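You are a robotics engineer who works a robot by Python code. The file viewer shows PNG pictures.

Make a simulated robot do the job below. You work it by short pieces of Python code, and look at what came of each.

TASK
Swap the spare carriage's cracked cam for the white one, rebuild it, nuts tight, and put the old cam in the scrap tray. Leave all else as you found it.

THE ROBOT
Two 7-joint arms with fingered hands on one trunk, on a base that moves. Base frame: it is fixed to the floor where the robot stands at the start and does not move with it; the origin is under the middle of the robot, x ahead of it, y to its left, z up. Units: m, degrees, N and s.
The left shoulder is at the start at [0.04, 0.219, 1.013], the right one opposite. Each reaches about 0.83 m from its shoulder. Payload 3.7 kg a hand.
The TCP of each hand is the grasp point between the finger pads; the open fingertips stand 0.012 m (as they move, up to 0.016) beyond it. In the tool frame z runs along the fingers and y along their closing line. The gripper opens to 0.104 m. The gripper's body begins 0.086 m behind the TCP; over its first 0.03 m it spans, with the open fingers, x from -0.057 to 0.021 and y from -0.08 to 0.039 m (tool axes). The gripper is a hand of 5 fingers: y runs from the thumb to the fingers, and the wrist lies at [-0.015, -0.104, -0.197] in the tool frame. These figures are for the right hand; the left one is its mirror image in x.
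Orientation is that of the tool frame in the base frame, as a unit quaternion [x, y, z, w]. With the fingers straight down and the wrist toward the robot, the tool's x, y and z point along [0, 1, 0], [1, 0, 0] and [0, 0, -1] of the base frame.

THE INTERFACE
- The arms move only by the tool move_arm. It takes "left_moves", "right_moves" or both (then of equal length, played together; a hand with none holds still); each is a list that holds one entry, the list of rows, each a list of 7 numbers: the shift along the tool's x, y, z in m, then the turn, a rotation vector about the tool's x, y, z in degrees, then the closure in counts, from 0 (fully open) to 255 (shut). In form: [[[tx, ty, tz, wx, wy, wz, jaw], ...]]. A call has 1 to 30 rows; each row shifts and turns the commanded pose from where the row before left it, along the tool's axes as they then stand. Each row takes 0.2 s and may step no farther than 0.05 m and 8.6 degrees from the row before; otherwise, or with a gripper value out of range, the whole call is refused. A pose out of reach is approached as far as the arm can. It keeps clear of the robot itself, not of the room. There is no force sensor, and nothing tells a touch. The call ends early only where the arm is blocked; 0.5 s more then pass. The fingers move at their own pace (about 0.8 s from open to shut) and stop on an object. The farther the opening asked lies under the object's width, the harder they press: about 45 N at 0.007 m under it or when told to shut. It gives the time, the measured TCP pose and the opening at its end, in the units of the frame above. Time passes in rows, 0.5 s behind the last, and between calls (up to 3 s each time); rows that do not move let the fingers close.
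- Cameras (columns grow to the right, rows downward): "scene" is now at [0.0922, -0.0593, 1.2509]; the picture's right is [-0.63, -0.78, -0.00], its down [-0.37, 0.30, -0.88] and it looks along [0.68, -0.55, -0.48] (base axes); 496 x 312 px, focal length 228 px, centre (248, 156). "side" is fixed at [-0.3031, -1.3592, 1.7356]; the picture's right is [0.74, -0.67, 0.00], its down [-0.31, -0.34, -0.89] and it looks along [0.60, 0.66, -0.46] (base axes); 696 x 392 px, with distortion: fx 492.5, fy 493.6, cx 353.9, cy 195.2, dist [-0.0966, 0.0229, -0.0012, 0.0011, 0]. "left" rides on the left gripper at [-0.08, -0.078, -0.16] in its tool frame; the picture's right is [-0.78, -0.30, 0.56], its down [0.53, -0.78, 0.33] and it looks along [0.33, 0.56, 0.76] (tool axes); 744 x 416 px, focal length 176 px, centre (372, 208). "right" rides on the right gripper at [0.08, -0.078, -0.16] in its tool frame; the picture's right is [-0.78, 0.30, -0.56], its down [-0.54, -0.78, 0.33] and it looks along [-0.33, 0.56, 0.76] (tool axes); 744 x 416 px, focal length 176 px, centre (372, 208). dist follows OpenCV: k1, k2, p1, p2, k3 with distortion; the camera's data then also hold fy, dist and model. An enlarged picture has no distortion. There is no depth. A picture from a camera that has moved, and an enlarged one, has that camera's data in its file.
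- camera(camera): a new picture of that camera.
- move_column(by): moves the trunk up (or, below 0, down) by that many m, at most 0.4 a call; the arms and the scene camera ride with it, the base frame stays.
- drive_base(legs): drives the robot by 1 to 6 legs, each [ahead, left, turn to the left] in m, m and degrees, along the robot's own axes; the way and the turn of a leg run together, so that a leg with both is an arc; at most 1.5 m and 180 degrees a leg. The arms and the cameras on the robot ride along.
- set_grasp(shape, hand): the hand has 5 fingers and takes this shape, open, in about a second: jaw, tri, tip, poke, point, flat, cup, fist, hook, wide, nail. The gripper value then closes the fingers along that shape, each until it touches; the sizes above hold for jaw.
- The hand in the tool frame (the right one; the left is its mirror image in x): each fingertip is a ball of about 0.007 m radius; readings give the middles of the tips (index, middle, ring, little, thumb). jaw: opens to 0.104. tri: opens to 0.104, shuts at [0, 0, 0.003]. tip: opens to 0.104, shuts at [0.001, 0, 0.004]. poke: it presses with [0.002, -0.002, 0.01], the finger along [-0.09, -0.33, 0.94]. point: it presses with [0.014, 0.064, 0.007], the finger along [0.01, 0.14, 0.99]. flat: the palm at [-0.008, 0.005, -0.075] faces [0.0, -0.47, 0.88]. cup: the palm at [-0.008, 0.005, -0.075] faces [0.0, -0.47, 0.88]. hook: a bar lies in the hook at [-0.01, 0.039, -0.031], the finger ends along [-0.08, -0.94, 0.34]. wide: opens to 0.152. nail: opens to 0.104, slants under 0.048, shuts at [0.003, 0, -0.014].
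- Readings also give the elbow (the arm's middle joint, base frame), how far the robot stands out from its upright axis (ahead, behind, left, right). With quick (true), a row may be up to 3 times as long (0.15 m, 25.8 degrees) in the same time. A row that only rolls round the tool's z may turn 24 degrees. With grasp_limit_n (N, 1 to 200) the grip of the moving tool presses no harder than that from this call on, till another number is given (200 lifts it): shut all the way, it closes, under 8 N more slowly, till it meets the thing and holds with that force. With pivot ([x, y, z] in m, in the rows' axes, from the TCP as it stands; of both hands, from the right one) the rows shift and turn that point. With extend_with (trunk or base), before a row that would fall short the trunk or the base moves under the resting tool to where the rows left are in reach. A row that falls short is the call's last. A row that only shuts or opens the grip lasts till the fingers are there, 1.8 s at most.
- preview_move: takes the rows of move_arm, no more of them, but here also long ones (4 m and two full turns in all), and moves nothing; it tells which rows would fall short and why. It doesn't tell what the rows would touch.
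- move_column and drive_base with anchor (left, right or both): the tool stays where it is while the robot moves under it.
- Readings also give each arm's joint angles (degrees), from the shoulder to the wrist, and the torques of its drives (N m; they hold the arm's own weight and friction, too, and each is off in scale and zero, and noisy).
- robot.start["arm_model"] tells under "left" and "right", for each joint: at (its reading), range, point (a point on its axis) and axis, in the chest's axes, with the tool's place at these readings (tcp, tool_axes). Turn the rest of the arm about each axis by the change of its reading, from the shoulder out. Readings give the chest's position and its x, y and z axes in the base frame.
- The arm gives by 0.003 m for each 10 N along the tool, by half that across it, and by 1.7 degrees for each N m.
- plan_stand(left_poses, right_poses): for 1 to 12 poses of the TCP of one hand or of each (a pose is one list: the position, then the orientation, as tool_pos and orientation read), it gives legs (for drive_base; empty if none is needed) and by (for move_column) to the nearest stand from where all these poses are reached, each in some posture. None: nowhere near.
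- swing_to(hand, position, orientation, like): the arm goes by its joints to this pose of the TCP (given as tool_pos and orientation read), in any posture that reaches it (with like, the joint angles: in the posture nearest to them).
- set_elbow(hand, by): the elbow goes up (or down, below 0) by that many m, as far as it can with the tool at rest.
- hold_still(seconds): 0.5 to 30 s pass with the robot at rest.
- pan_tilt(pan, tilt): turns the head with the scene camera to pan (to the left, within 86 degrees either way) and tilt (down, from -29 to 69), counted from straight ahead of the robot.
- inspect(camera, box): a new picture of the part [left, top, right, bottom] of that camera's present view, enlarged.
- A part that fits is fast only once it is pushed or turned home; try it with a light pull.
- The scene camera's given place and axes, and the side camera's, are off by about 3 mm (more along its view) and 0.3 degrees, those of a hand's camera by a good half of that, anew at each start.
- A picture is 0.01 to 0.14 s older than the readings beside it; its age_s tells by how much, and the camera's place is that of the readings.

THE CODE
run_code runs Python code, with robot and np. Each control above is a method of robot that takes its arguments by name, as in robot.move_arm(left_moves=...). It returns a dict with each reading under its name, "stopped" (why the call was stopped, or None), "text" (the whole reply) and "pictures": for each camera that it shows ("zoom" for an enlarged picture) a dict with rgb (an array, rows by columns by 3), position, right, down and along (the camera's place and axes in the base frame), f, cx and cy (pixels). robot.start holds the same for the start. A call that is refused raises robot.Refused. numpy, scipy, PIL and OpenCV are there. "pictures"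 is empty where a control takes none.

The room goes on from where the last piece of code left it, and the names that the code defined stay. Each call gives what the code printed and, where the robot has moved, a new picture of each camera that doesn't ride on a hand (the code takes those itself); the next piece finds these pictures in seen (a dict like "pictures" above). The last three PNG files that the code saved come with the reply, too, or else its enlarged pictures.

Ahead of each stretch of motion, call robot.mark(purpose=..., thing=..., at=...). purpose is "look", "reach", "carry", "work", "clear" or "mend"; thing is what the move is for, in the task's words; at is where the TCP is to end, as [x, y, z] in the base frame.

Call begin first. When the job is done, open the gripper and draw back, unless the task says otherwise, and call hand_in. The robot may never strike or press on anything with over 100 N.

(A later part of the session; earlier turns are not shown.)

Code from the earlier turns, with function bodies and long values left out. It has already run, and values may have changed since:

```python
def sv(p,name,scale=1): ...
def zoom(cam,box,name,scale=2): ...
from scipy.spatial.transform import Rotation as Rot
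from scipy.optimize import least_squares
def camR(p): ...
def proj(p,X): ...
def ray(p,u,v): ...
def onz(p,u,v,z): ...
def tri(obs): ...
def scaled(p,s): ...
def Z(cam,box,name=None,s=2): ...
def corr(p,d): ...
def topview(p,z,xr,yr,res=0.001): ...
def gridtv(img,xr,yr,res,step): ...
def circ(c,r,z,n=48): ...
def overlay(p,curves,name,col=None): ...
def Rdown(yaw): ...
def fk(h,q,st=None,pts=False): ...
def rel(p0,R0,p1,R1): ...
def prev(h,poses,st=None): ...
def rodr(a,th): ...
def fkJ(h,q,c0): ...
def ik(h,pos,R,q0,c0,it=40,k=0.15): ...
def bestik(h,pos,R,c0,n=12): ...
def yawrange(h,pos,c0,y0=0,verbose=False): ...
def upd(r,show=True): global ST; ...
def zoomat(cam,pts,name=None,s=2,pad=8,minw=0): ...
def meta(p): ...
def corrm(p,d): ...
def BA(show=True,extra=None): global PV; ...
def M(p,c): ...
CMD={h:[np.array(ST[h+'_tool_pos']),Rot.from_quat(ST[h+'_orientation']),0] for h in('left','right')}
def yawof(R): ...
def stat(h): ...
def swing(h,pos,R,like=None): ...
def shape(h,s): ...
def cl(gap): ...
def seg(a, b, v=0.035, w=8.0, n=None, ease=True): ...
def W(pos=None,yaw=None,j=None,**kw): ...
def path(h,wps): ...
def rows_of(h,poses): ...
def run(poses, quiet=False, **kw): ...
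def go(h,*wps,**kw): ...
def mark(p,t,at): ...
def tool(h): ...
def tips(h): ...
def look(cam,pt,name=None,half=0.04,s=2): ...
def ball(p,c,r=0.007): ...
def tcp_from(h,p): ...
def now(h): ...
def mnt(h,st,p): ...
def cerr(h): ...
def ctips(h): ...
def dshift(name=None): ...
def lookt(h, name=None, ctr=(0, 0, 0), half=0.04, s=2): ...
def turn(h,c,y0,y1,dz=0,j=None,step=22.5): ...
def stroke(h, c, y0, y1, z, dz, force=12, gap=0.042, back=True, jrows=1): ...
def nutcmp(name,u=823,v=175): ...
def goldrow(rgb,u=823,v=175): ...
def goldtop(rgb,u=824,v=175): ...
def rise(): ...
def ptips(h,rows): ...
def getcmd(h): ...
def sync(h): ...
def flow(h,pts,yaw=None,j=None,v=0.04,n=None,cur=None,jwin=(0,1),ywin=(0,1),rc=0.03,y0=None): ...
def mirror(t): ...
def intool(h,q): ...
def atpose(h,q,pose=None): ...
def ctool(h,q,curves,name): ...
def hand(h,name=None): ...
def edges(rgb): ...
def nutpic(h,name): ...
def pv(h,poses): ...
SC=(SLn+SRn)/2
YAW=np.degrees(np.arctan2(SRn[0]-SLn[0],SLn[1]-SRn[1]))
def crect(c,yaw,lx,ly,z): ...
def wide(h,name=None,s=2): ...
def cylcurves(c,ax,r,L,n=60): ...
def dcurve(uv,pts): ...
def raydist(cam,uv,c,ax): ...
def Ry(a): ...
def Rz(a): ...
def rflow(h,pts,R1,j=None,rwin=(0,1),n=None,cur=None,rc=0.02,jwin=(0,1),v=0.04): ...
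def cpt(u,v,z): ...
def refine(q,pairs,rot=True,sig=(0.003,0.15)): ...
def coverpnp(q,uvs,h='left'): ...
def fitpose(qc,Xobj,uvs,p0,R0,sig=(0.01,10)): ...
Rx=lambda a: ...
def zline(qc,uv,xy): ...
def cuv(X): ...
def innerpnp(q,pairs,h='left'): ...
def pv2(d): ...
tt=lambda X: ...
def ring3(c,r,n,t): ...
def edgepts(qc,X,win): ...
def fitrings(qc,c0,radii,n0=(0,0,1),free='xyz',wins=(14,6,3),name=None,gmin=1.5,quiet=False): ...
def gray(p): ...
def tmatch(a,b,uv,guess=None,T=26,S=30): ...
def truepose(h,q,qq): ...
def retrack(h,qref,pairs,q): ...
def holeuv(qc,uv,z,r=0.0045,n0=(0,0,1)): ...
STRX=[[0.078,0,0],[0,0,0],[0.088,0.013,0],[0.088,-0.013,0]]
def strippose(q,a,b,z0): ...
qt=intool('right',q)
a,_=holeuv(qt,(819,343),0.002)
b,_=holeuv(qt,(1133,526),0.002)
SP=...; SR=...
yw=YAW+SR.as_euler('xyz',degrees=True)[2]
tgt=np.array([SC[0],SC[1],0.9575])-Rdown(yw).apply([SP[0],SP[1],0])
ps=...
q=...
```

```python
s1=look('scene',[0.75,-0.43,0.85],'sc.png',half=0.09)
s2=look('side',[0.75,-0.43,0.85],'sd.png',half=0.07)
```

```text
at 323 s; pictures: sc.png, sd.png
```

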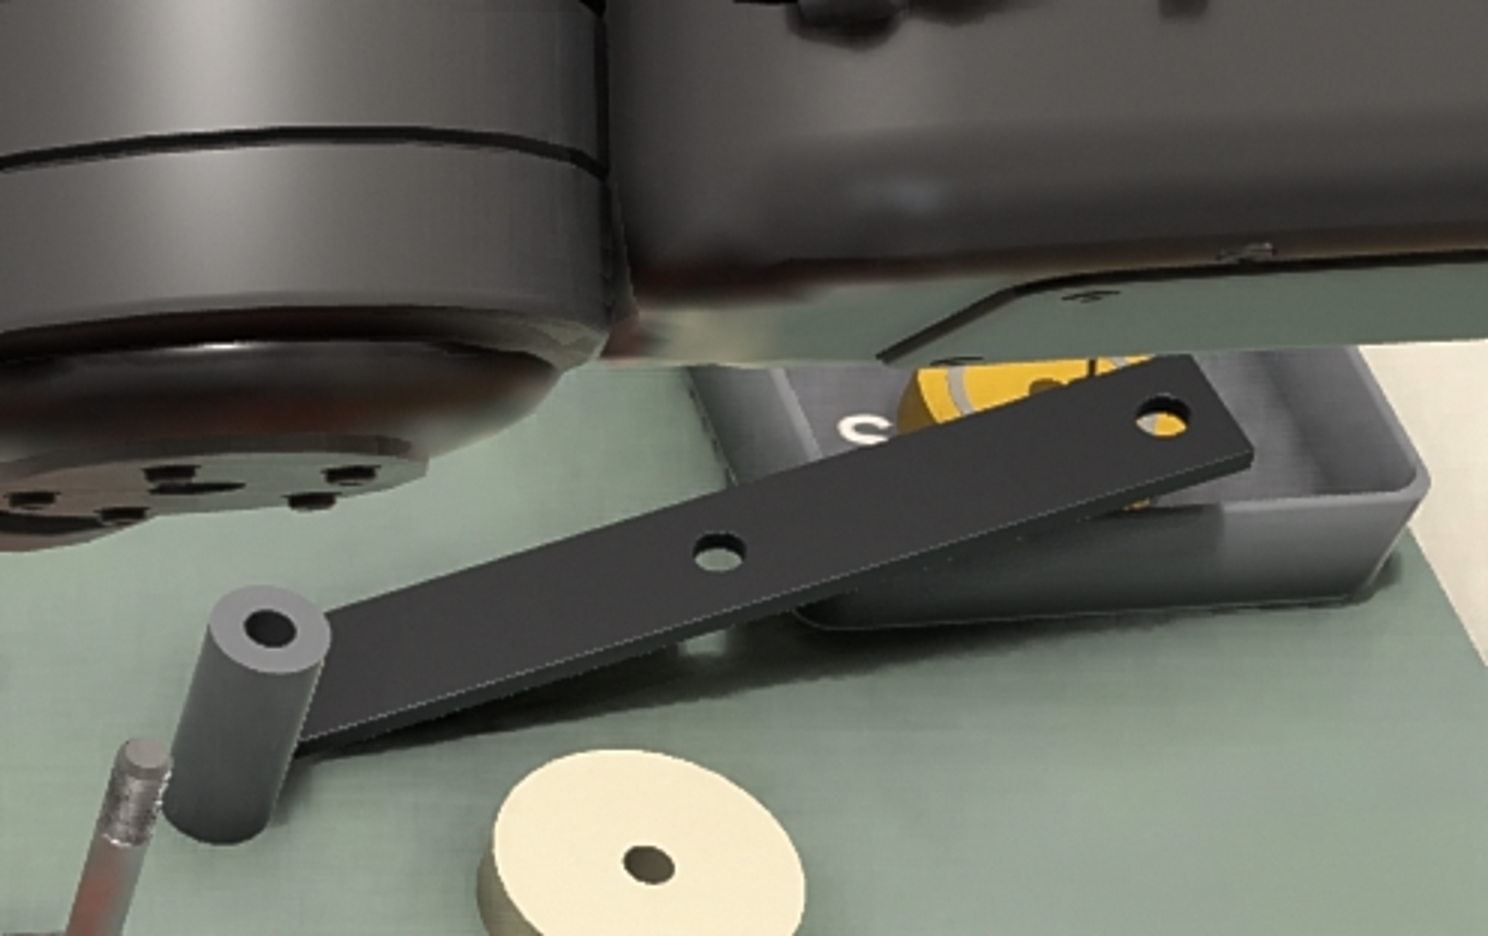

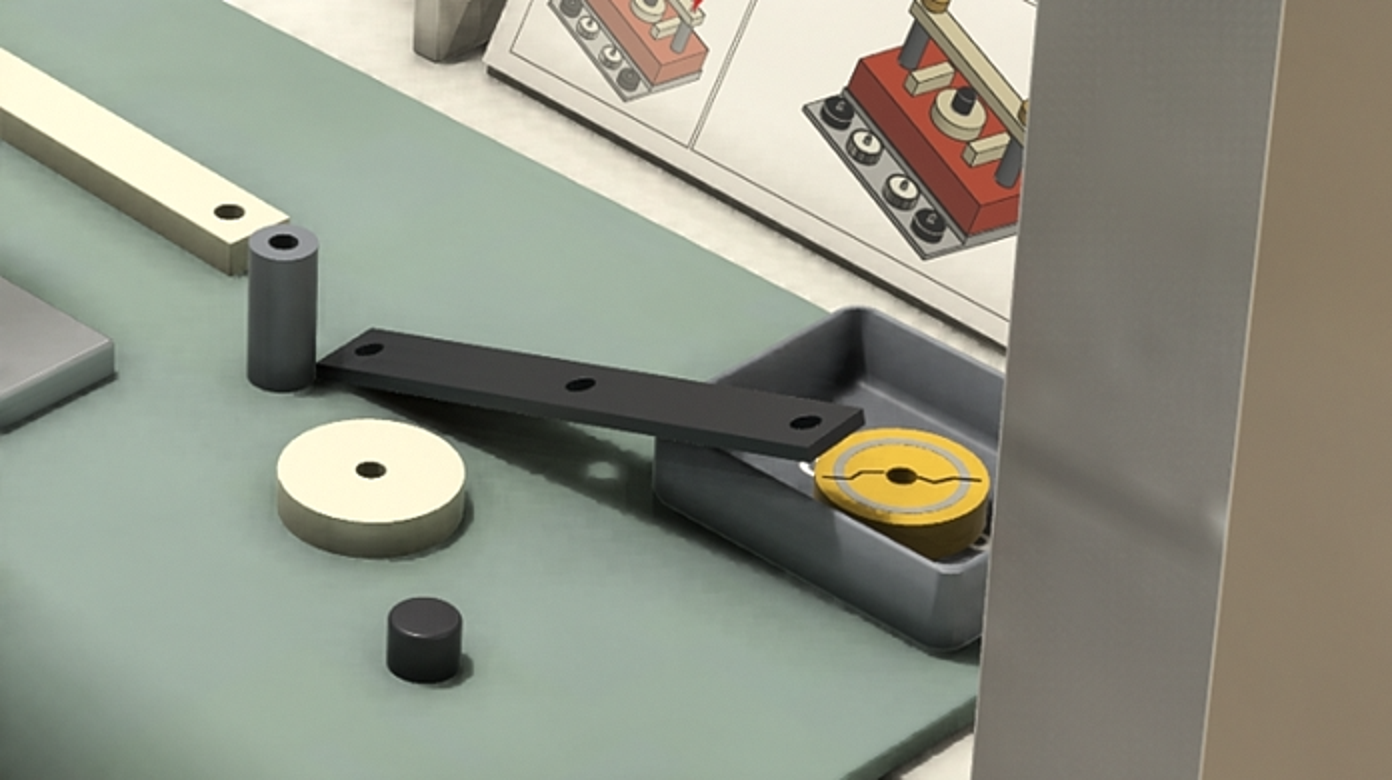

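```python
def fitmulti(obs,p0,R0):
    def f(v):
        R=Rot.from_rotvec(v[3:])*R0
        return np.concatenate([(proj(qc,p0+v[:3]+R.apply(X))[0]-uv) for qc,X,uv in obs])
    s=least_squares(f,np.zeros(6),x_scale=1e-3); print('res',np.round(s.fun,1))
    return p0+s.x[:3],Rot.from_rotvec(s.x[3:])*R0
obs=[(s1,[0,0,0],(719,552)),(s1,[-0.078,0,0],(1163,415)),(s1,[-0.088,-0.013,0],(1253,450)),
     (s2,[0.078,0,0],(369,349)),(s2,[0,0,0],(580,384)),(s2,[-0.078,0,0],(806,422)),(s2,[0.088,0.013,0],(372,328)),(s2,[0.088,-0.013,0],(317,366)),(s2,[-0.088,0.013,0],(864,409)),(s2,[-0.088,-0.013,0],(813,448))]
FP,FR=fitmulti(obs,np.array([0.73,-0.42,0.856]),Rdown(5))
print(FP,FR.as_matrix().round(3))
for X in STRX+[[-0.088,0.013,0],[-0.088,-0.013,0]]: print(X,np.round(FP+FR.apply(X),4))
print('spacer',tri([(s1,270,628),(s2,283,241)]),'dial',tri([(s1,649,864),(s2,370,469)]))
```

```text
res [-1.1 -2.  -1.  -1.7  2.  -0.6  0.4  1.7  1.1  2.1  0.9  1.9 -0.6 -0.5
 -2.2 -0.7  0.6 -0.7 -4.   1.9]
[ 0.72599399 -0.41802046  0.85779763] [[-0.111  0.992  0.055]
 [ 0.961  0.121 -0.248]
 [-0.252  0.025 -0.967]]
[0.078, 0, 0] [ 0.7173 -0.343   0.8381]
[0, 0, 0] [ 0.726  -0.418   0.8578]
[0.088, 0.013, 0] [ 0.7291 -0.3319  0.8359]
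[0.088, -0.013, 0] [ 0.7033 -0.335   0.8352]
[-0.088, 0.013, 0] [ 0.7486 -0.501   0.8803]
[-0.088, -0.013, 0] [ 0.7228 -0.5042  0.8797]
spacer (array([ 0.696751  , -0.32760561,  0.87602975]), array([0.05, 0.05])) dial (array([ 0.66812029, -0.39348203,  0.84345188]), array([0.04, 0.04]))
at 323 s; pictures: none, as the robot has not moved
```

```python
tgt=FP+FR.apply([0,0.0005,-0.016])
mark('mend','black strip',tgt.tolist())
ps=rflow('right',[[0.655,-0.235,0.962],[0.715,-0.37,0.935],FP+FR.apply([0,0,-0.04]),tgt],FR,j=cl(0.036),rwin=(0.1,0.85),jwin=(0,0.5))
print(np.round([p[0] for p in ps],3))
if pv('right',ps):
    run({'right':ps},grasp_limit_n=14)
    q=wide('right','wr.png'); qt=intool('right',q)
    print(proj(qt,np.array([[0.078,-0.0005,0.016],[0,-0.0005,0.016]])))
```

```text
[[ 0.622 -0.208  0.959]
 [ 0.641 -0.223  0.961]
 [ 0.66  -0.247  0.96 ]
 [ 0.674 -0.278  0.953]
 [ 0.689 -0.312  0.947]
 [ 0.704 -0.345  0.94 ]
 [ 0.716 -0.375  0.928]
 [ 0.721 -0.397  0.908]
 [ 0.724 -0.41   0.888]
 [ 0.726 -0.414  0.873]]
right t 326.2 pos [ 0.7285 -0.4162  0.8738] yaw 6.7 err mm [ 2.9 -2.2  0.5] rot [-0.04  0.11 -0.24] gap 0.0364 q [85, 53, -104, 95, 45, -54, 50]
   tips [[9.6, 25.2, 4.0], [-8.9, 25.1, 3.3], [-24.5, -7.2, -55.1], [-35.8, -7.0, -62.0], [0.3, -25.3, 3.2]] tq [14.55, 0.09, 6.48, 0.24, -0.57, 0.16, 0.07]
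[[ 813.66891285  369.4868471 ]
 [1107.69417944  542.27998622]]
at 326 s; pictures: scene, side, wr.png
```

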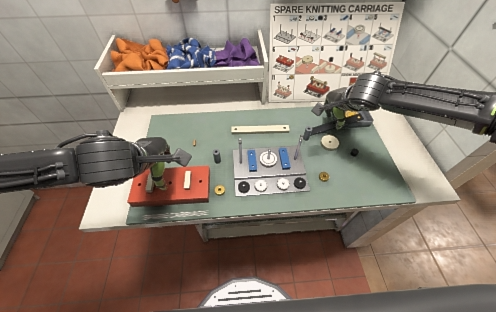

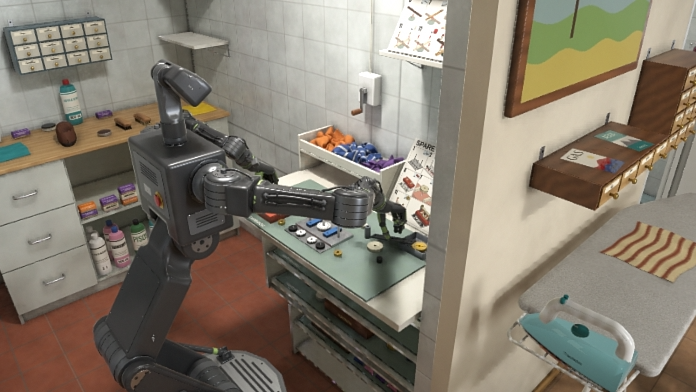

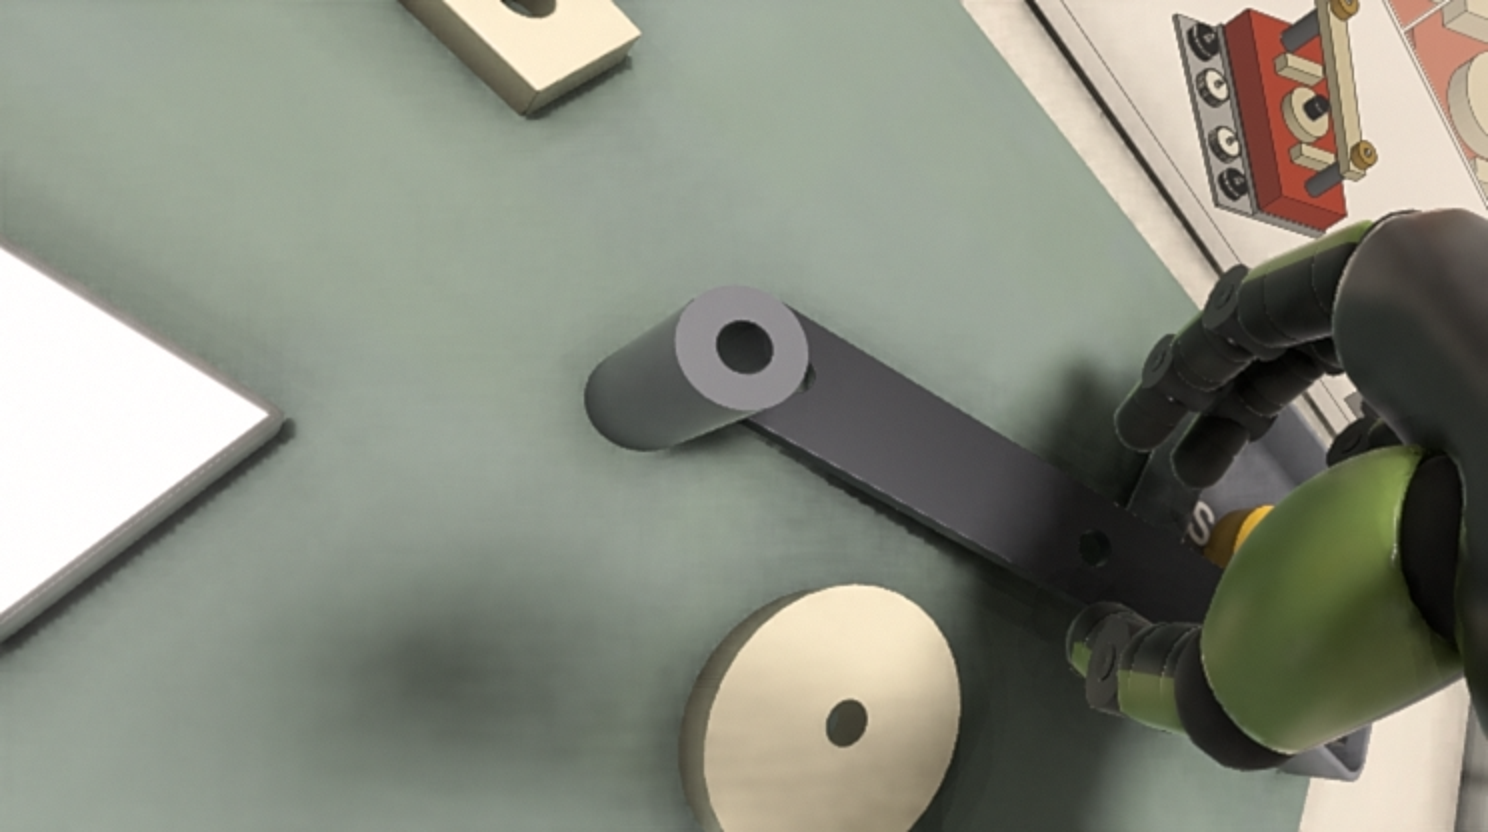

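```python
SPRP=np.array([0.69675,-0.3276,0.8760]); DIALT=np.array([0.66812,-0.39348,0.84345])
REF=(q,[(SPRP,(745,347)),(DIALT,(846,723)),(FP,(1094.5,549))])
qq=innerpnp(q,REF[1],h='right'); P,R=truepose('right',q,qq)
print('strip centre in tool',np.round(R.inv().apply(FP-P)*1000,1),np.round((R.inv()*FR).as_rotvec(degrees=True),2))
qh=hand('right'); qt=intool('right',qh)
def fitstrip(qt,p0,R0,name=None,sig=(0.004,1.0),xs=np.r_[np.linspace(0.018,0.06,22)],wins=(10,5,3)):
    v=np.zeros(6); t=np.linspace(0,2*np.pi,40,endpoint=False)
    Xs=[np.stack([xs,0*xs+0.013,0*xs],1),np.stack([xs,0*xs-0.013,0*xs],1),np.stack([0.00433*np.cos(t),0.00433*np.sin(t),0*t],1)]
    mod=lambda v:[p0+v[:3]+(Rot.from_rotvec(v[3:])*R0).apply(X) for X in Xs]
    for win in wins:
        E=[edgepts(qt,X,win) for X in mod(v)]
        f=lambda u:np.r_[np.concatenate([(((proj(qt,X)-e)*nr).sum(1))[w>0.5] for X,(e,nr,w) in zip(mod(u),E)]),u[:3]/sig[0],np.degrees(u[3:])/sig[1]*3]
        s=least_squares(f,v,loss='cauchy',x_scale=1e-3); v=s.x
    print('strip',np.round((p0+v[:3])*1000,1),np.round((Rot.from_rotvec(v[3:])*R0).as_rotvec(degrees=True),2),'inl',int((abs(s.fun)<1.2).sum()),len(s.fun))
    if name: overlay(qt,mod(v),name)
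    return p0+v[:3],Rot.from_rotvec(v[3:])*R0
fitstrip(qt,R.inv().apply(FP-P),R.inv()*FR,'hr.png')
```

```text
refine [ 3.3 -0.8  2.9] [-0.01 -0.03  0.03] res px [ 1.  -0.3 -0.4  1.  -0.9 -0.9]
hand true - cmd (mm) [ 3.6 -2.6  0.8] true [ 0.7292 -0.4166  0.8741]
strip centre in tool [ 3.  -3.7 15.8] [-0.02 -0.04 -0.02]
strip [ 4.4 -5.  11.9] [ 4.15 -0.14 -0.15] inl 69 80
at 326 s; pictures: hr.png
```

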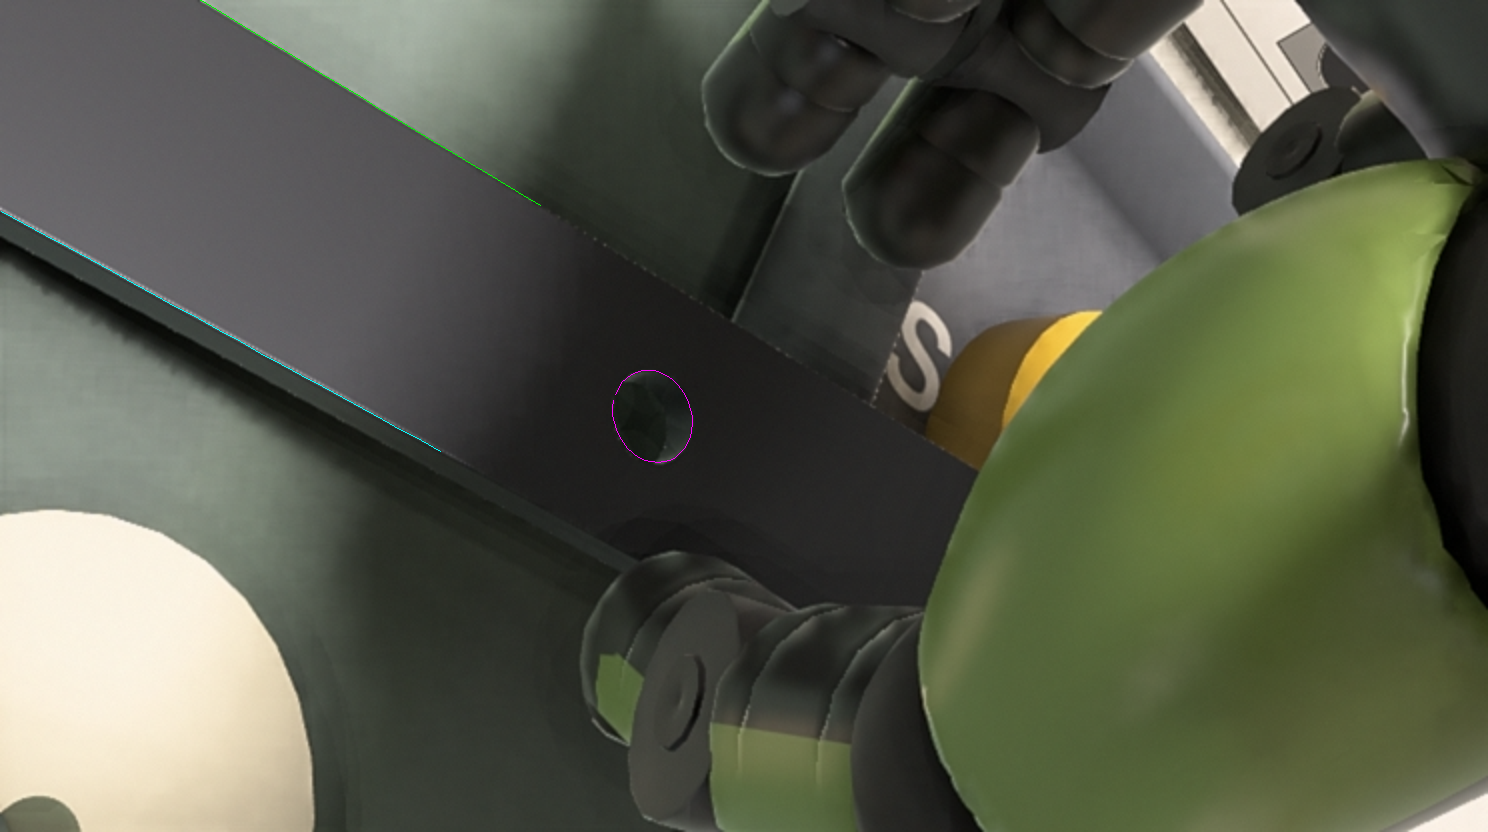

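```python
go('right',W(d=FR.apply([0.002,-0.002,0.009]),j=cl(0.033),n=1),W(d=FR.apply([0,0,0.0062]),n=2))
q=wide('right','wr.png'); P,R,new=retrack('right',*REF,q)
print('strip centre in tool',np.round(R.inv().apply(FP-P)*1000,1))
```

```text
right t 327.1 pos [ 0.7243 -0.4188  0.8589] yaw 6.7 err mm [ 0.1 -2.7  0.9] rot [-0.04  0.27 -0.26] gap 0.0329 q [84, 53, -105, 94, 43, -52, 52]
   tips [[8.1, 22.4, 3.6], [-8.9, 23.5, 3.6], [-24.5, -7.2, -55.1], [-37.1, -7.6, -61.1], [0.1, -23.6, 2.8]] tq [13.91, 0.89, 6.27, -0.08, -0.68, 0.25, 0.11]
tracked 3 / 3
refine [ 3.4 -0.4  1.8] [-0.02 -0.05  0.03] res px [ 1.2 -0.3 -0.4  1.3 -1.1 -1.1]
hand true - cmd (mm) [ 2.5 -2.5  1.5] true [ 0.7268 -0.4186  0.8595]
strip centre in tool [ 0.9 -0.6  1.3]
at 327 s; pictures: scene, side, wr.png
```

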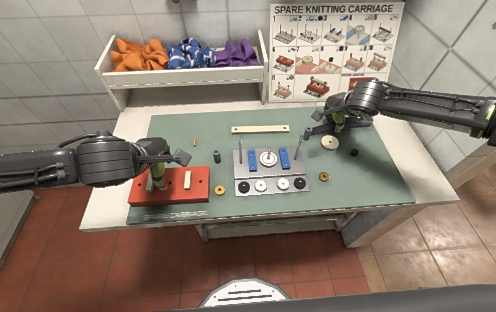

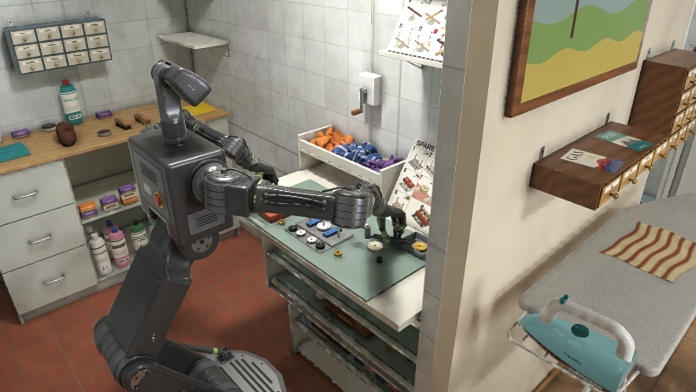

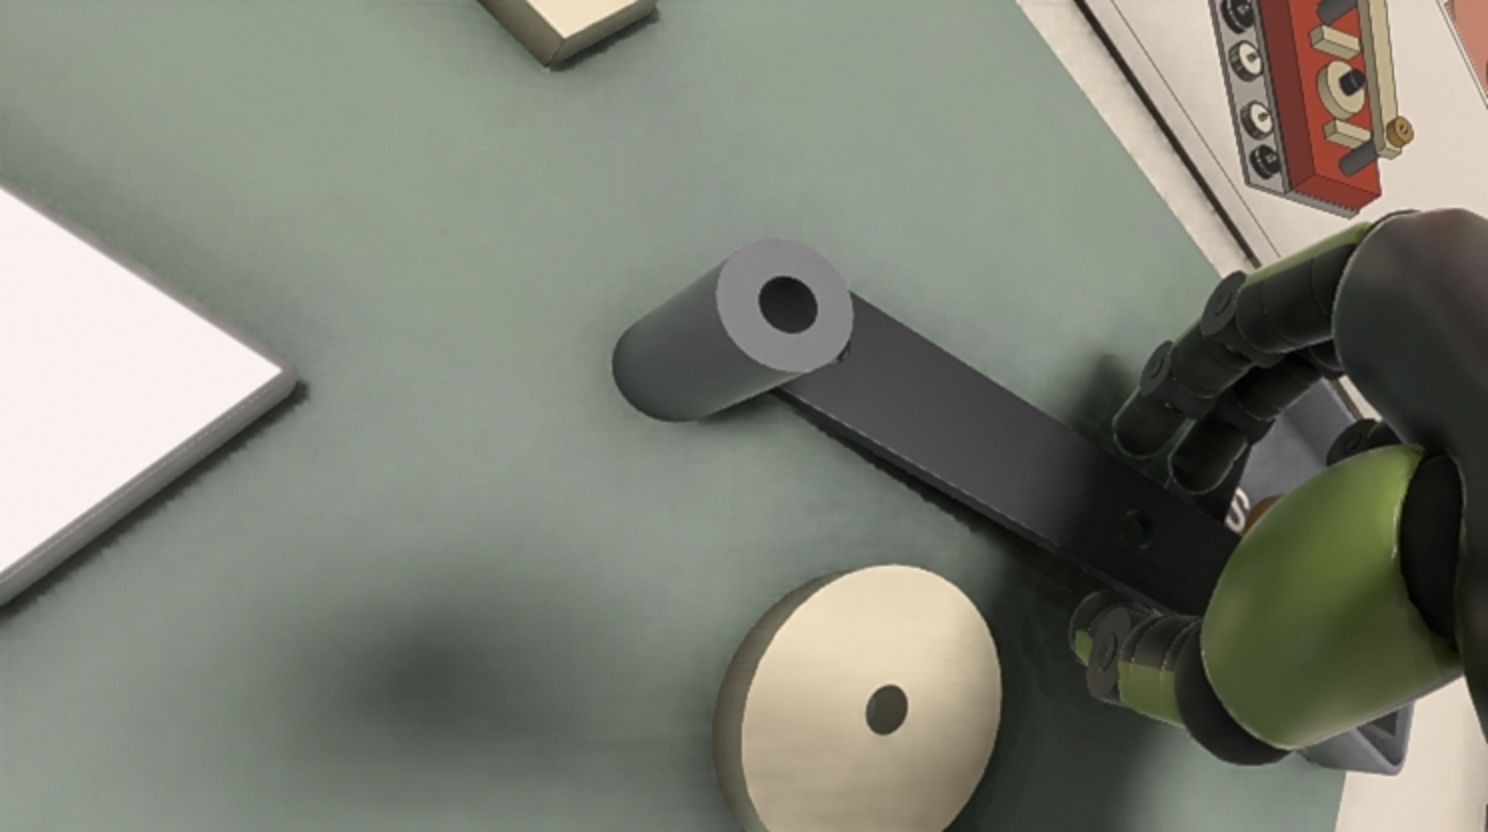

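```python
go('right',W(d=FR.apply([0.0003,0,0.0008]),n=1),W(j=255,n=1),W(n=2),grasp_limit_n=13)
h0=hand('right','hr0.png'); q0=wide('right')
P,R,new=retrack('right',*REF,q0); print('strip centre in tool',np.round(R.inv().apply(FP-P)*1000,1))
go('right',W(d=[0.001,0,0.006],n=1))
h1=hand('right','hr1.png')
upd(robot.hold_still(seconds=1.5)); stat('right')
h2=hand('right','hr2.png')
for hh in (h0,h1,h2):
    fitstrip(intool('right',hh),np.array([0.0007,-0.0006,0.0006]),Rot.identity(),sig=(0.001,0.5))
```

```text
right t 328.6 pos [ 0.7244 -0.4175  0.8565] yaw 6.6 err mm [ 0.1 -1.5 -0.7] rot [ 0.05  0.18 -0.34] gap 0.0186 q [84, 53, -105, 94, 43, -52, 53]
   tips [[10.9, 16.9, 3.0], [-7.5, 17.5, 4.1], [-25.4, -6.8, -59.9], [-35.1, -7.6, -65.9], [0.1, -19.1, 3.4]] tq [14.48, 0.88, 6.46, -0.02, -0.69, 0.24, 0.06]
tracked 2 / 3
refine [3.  0.2 2.6] [-0.13 -0.09  0.26] res px [ 3.  -0.6 -3.7  0.8]
hand true - cmd (mm) [ 2.5 -3.   0.5] true [ 0.7268 -0.419   0.8577]
strip centre in tool [ 0.8 -0.1 -0.7]
right t 329.3 pos [ 0.7259 -0.4181  0.8628] yaw 6.6 err mm [ 0.6 -2.1 -0.4] rot [ 0.05  0.18 -0.34] gap 0.0186 q [85, 53, -105, 94, 43, -53, 52]
   tips [[10.9, 16.9, 3.0], [-9.0, 17.5, 3.3], [-25.6, -6.2, -64.3], [-35.6, -7.0, -69.1], [0.1, -19.1, 3.4]] tq [15.31, 1.37, 7.02, 0.28, -0.81, 0.14, 0.08]
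right t 330.8 pos [ 0.7245 -0.4178  0.8636] yaw 6.6 err mm [-0.8 -1.8  0.4] rot [ 0.05  0.18 -0.34] gap 0.0186 q [85, 53, -105, 95, 43, -53, 52]
   tips [[10.9, 16.9, 3.0], [-9.0, 17.5, 3.3], [-24.3, -5.5, -65.6], [-37.2, -6.1, -70.6], [0.1, -19.1, 3.4]] tq [14.85, 0.6, 6.9, 0.03, -0.78, 0.25, 0.04]
strip [-0.1 -0.4 -0.3] [ 0.04 -3.45  0.54] inl 65 75
strip [-0.2 -0.5  0.2] [ 0.06 -3.56  0.  ] inl 58 73
strip [-0.4 -0.5  0.4] [ 0.04 -3.15 -0.02] inl 57 76
at 331 s; pictures: scene, side, hr0.png, hr1.png, hr2.png
```

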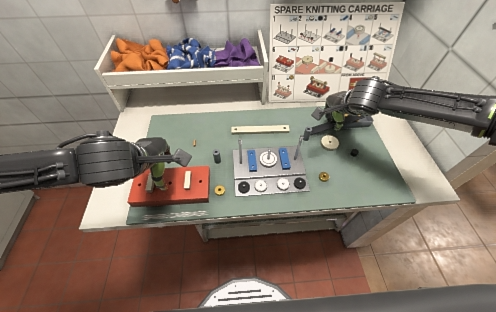

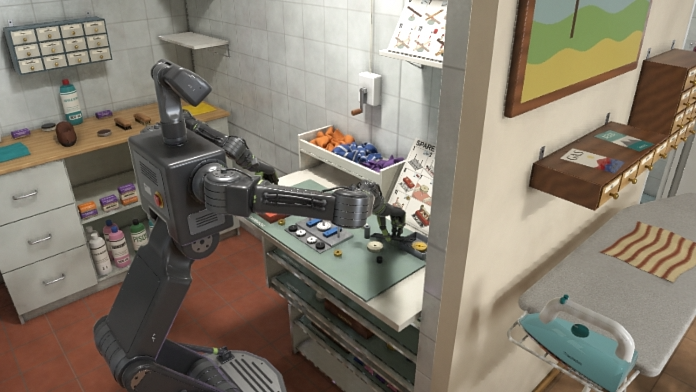

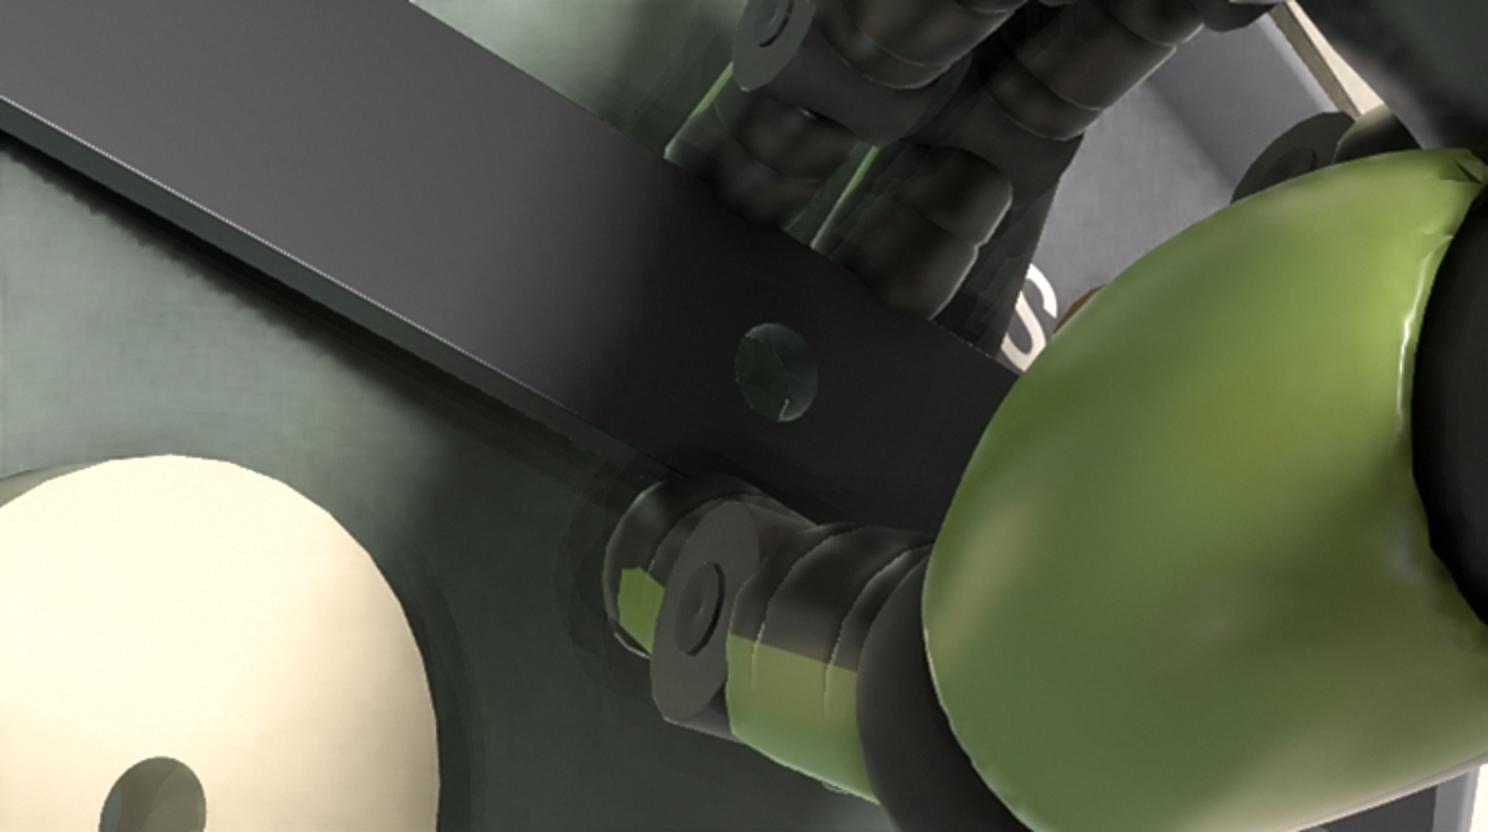

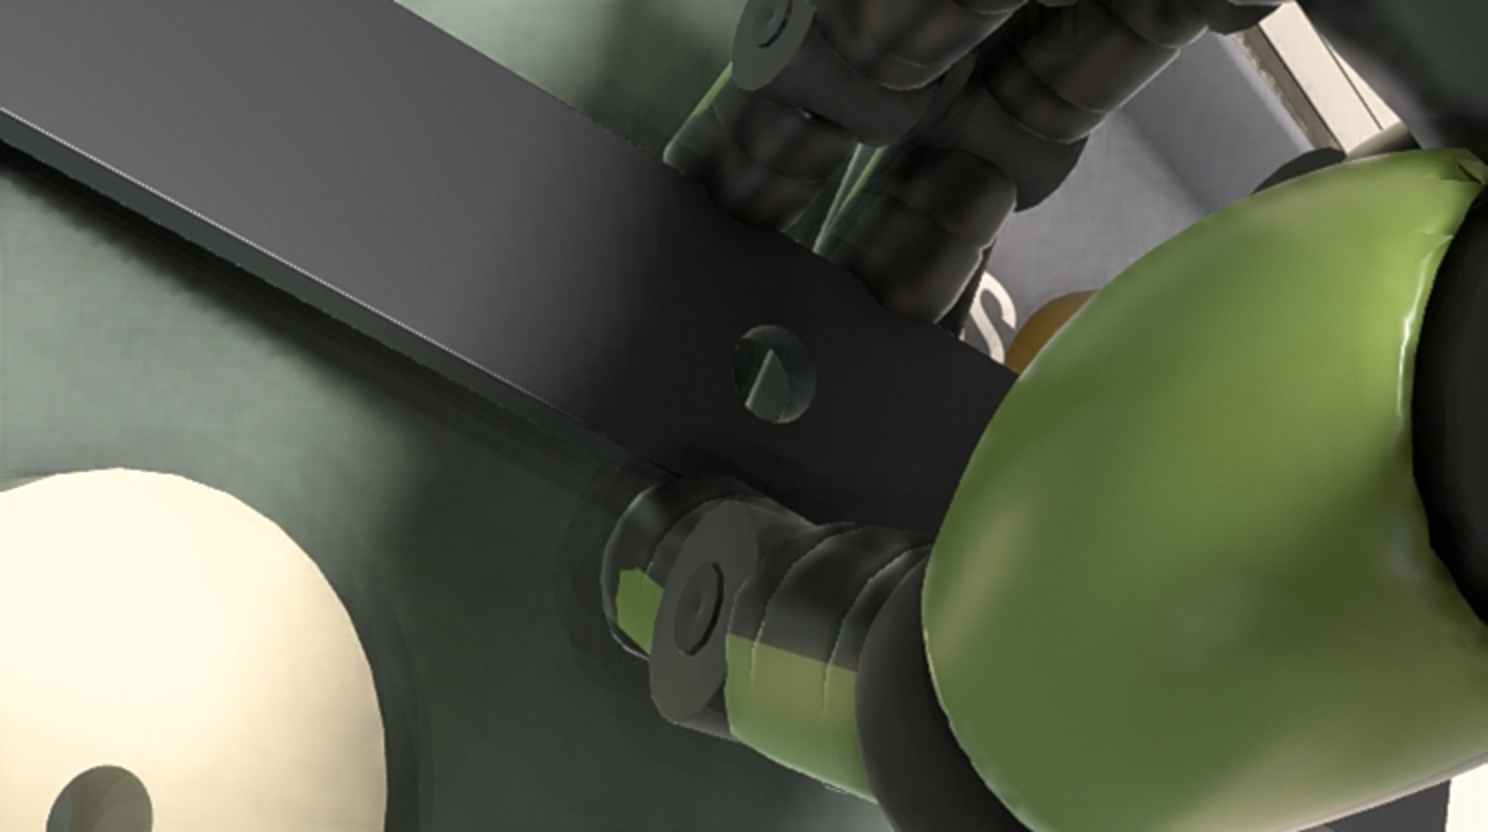

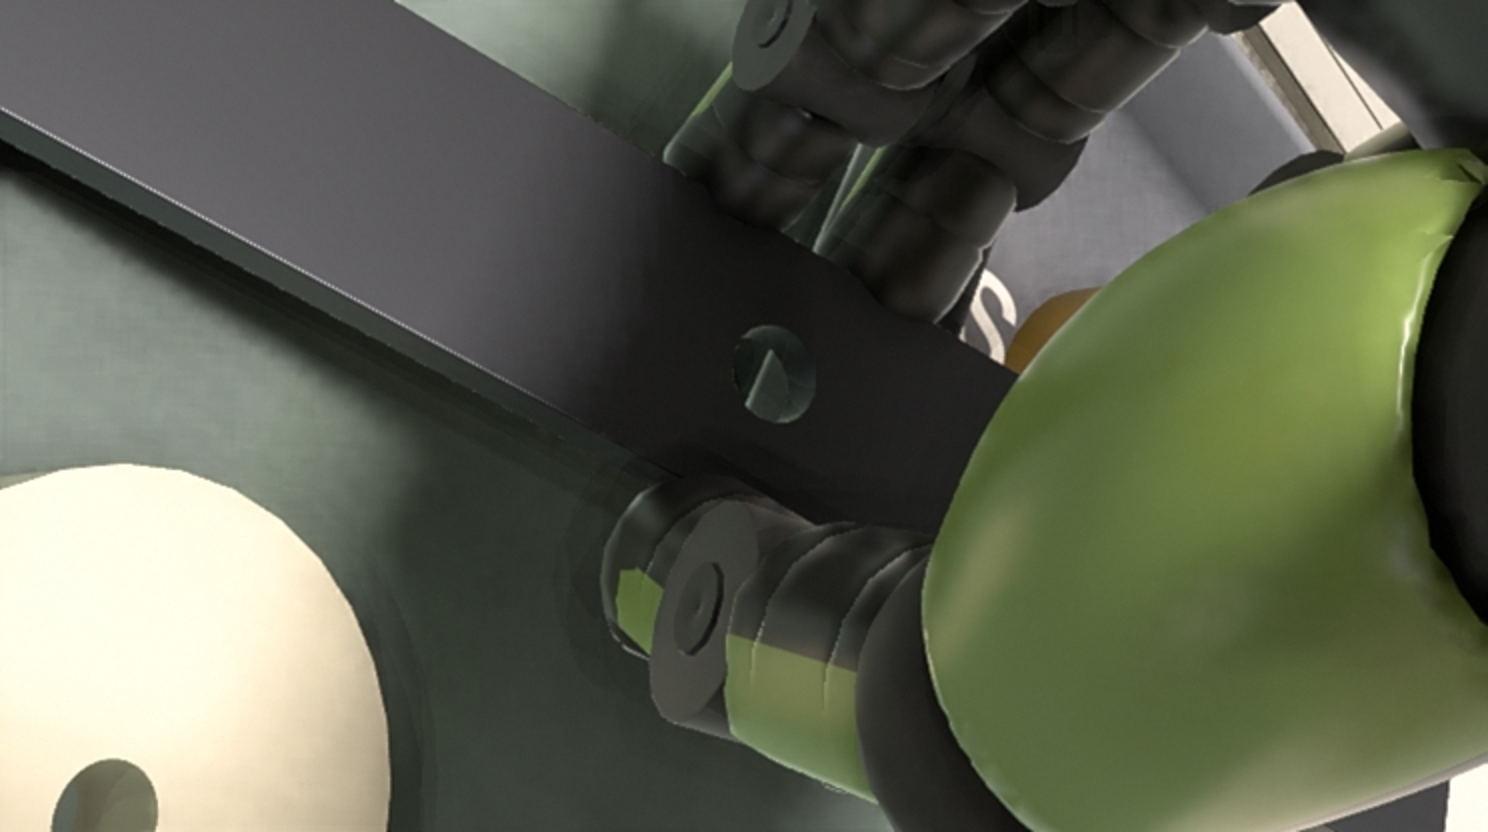

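```python
mark('carry','black strip',[0.728,-0.42,0.895])
p0=CMD['right'][0]
ps=rflow('right',[p0+[0.004,-0.004,0.012],[0.728,-0.419,0.895]],Rdown(4),rwin=(0.15,1),n=6)
run({'right':ps})
h3=hand('right','hr3.png'); q=wide('right','wr.png')
fitstrip(intool('right',h3),np.array([0.0007,-0.0006,0.0006]),Rot.identity(),sig=(0.001,0.5))
```

```text
right t 332.2 pos [ 0.7295 -0.4196  0.8939] yaw 4.1 err mm [ 1.5 -0.6 -1.1] rot [-0.07 -0.25  0.13] gap 0.0197 q [87, 58, -101, 91, 63, -46, 43]
   tips [[8.3, 16.7, 3.8], [-8.2, 17.2, 4.5], [-24.3, -3.9, -64.8], [-37.2, -6.1, -70.6], [1.1, -19.2, 2.6]] tq [14.13, 0.45, 7.31, -0.26, -0.36, 0.75, -0.01]
strip [-0.2 -0.6  0.2] [ 0.06 -2.31  2.28] inl 71 79
at 332 s; pictures: scene, side, hr3.png, wr.png
```

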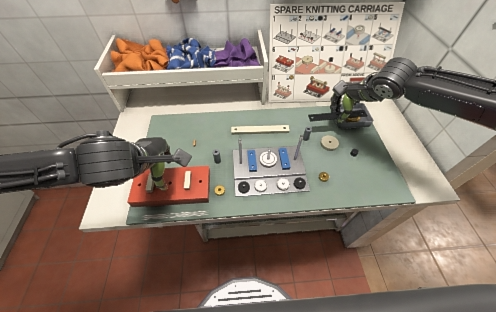

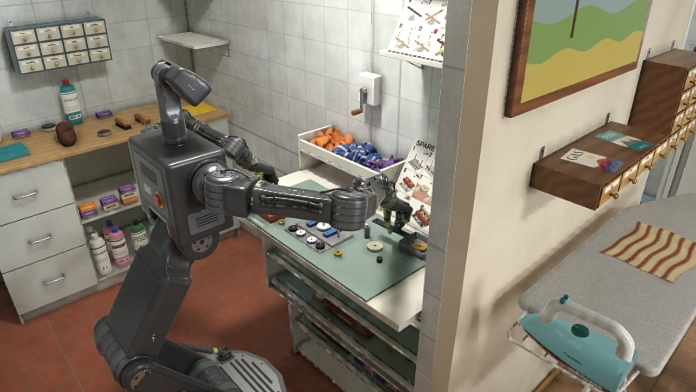

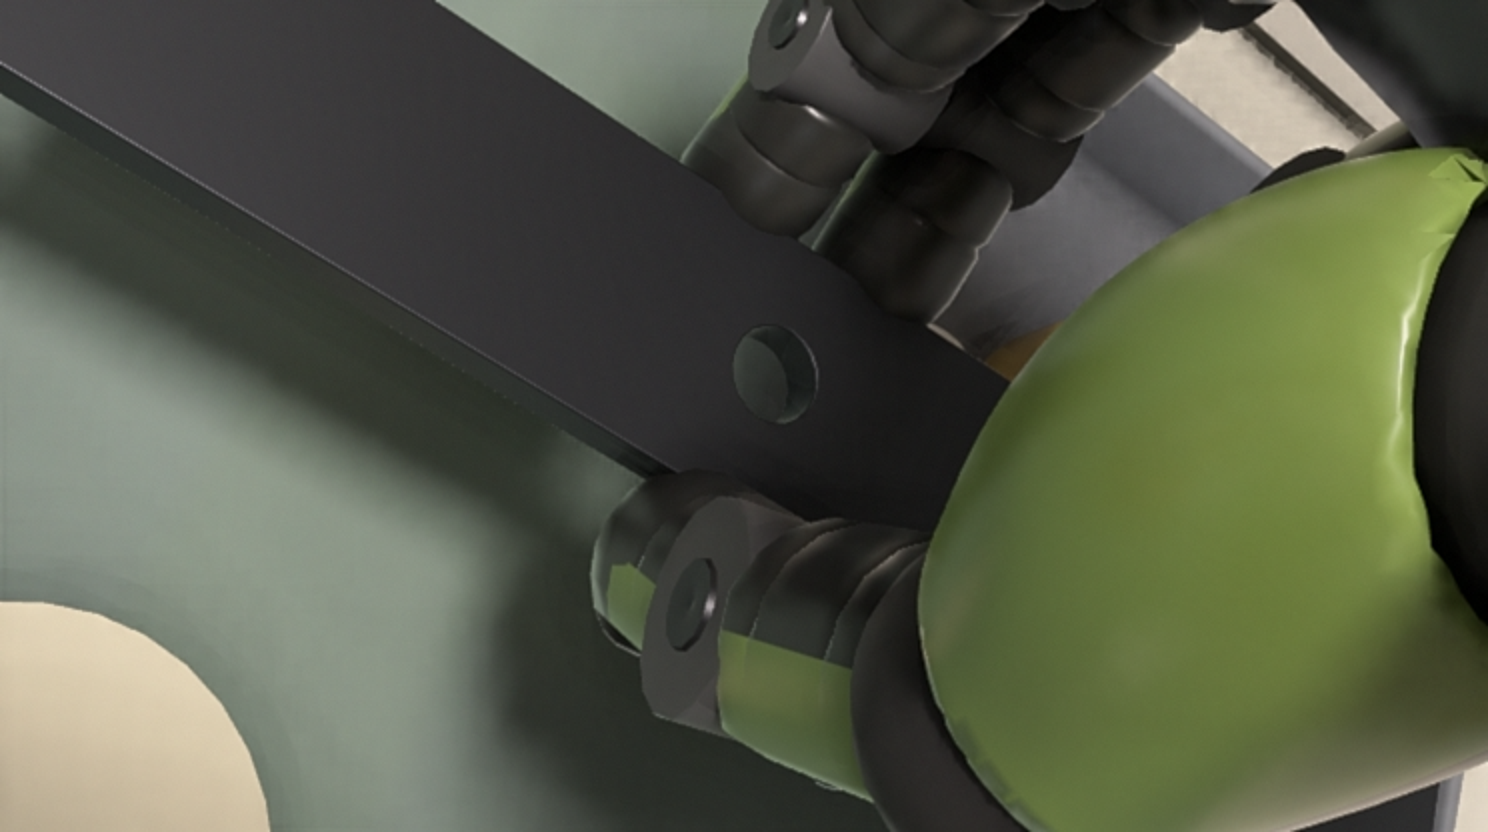

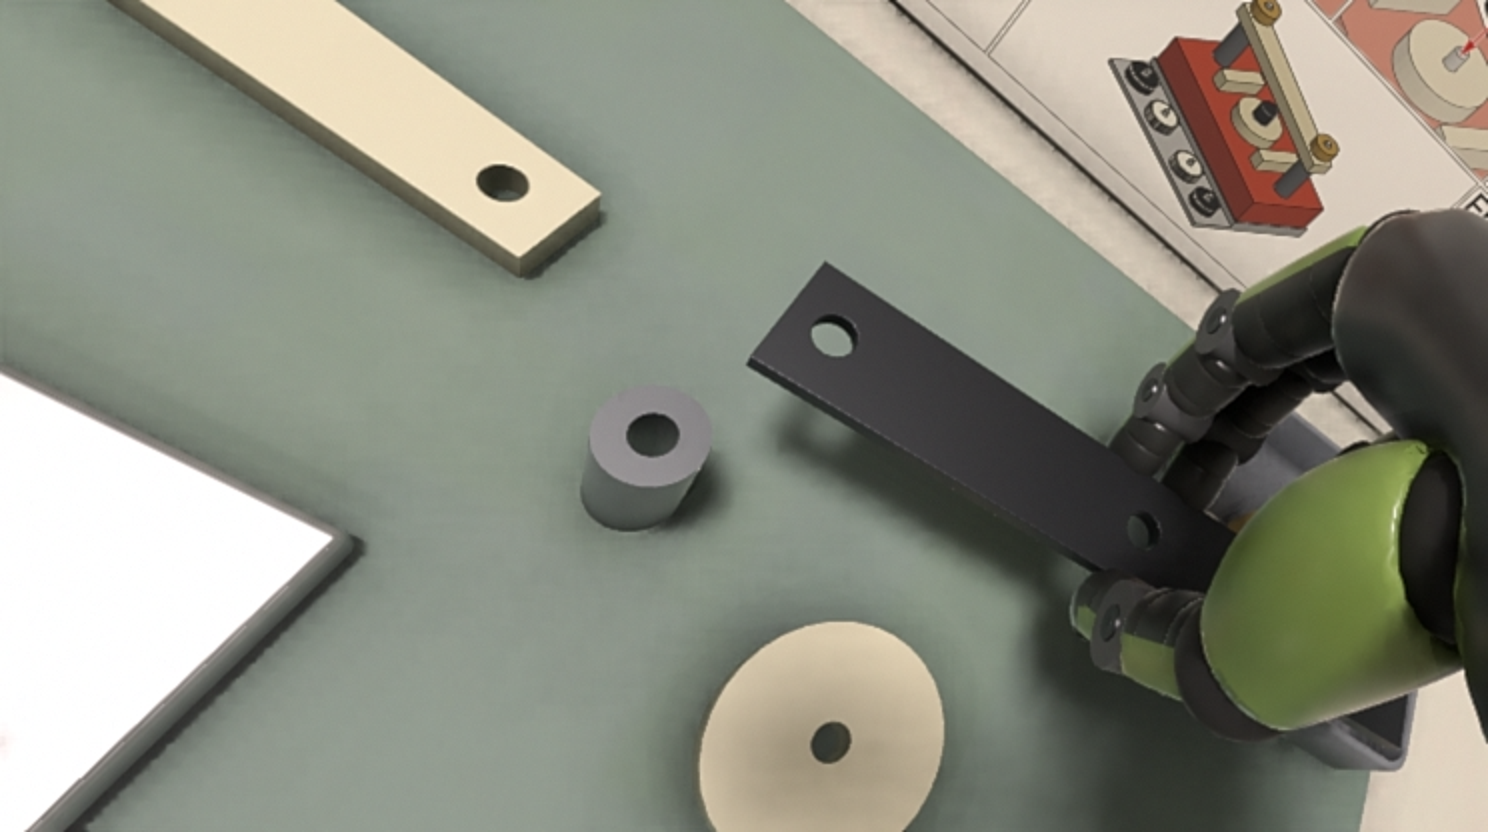

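```python
qt=intool('right',q); a,_=holeuv(qt,(834,336),0.002); b,_=holeuv(qt,(1144,529),0.0)
SP,SR=fitpose(qt,STRX,[a,b,(825,262),(748,361)],np.array([0.0,-0.0005,0.0003]),Rot.from_euler('z',2,degrees=True),sig=(0.0007,2))
e=SR.as_euler('xyz',degrees=True); print(e)
Rt=Rdown(YAW)*Rot.from_euler('xyz',[0,e[1],e[2]],degrees=True).inv()
tgt=np.array([SC[0],SC[1],0.9555])-Rt.apply(SP)
print(tgt)
mark('carry','black strip',tgt.tolist())
ps=rflow('right',[[0.715,-0.36,0.925],[0.68,-0.26,0.96],[0.63,-0.205,0.967],[tgt[0],tgt[1],0.964],tgt],Rt,n=15,rc=0.02,rwin=(0.1,0.8))
print(np.round([p[0] for p in ps],3))
run({'right':ps})
q=wide('right','wr.png')
s1=look('scene',[0.61,-0.197,0.93],'sc.png',half=0.09)
s2=look('side',[0.61,-0.197,0.93],'sd.png',half=0.07)
```

```text
fit pos [ 0.0003 -0.0008 -0.0001] d mm [ 0.3 -0.3 -0.4] rot [-0.97 -0.11 -1.06] res [ 0.1  2.  -0.9 -0.5 -0.4 -0.4  1.1 -1. ]
[-0.97055491 -0.08529863  0.939501  ]
[ 0.61117062 -0.19694912  0.95537422]
[[ 0.726 -0.411  0.899]
 [ 0.724 -0.4    0.905]
 [ 0.721 -0.385  0.912]
 [ 0.717 -0.368  0.921]
 [ 0.711 -0.349  0.929]
 [ 0.704 -0.328  0.936]
 [ 0.696 -0.306  0.944]
 [ 0.689 -0.284  0.951]
 [ 0.679 -0.263  0.958]
 [ 0.666 -0.244  0.962]
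 [ 0.651 -0.228  0.964]
 [ 0.638 -0.214  0.966]
 [ 0.626 -0.204  0.966]
 [ 0.614 -0.198  0.963]
 [ 0.611 -0.197  0.955]]
right t 336.3 pos [ 0.6139 -0.1983  0.9549] yaw 1.9 err mm [ 2.7 -1.4 -0.5] rot [0.08 0.   0.2 ] gap 0.0195 q [93, 38, -99, 121, 51, -79, 88]
   tips [[8.3, 16.7, 3.8], [-8.7, 17.2, 4.5], [-24.3, -3.9, -64.8], [-37.2, -6.1, -70.6], [0.4, -19.7, 2.5]] tq [13.82, -0.05, 6.6, -0.01, -0.96, 0.02, 0.07]
at 336 s; pictures: scene, side, wr.png, sc.png, sd.png
```

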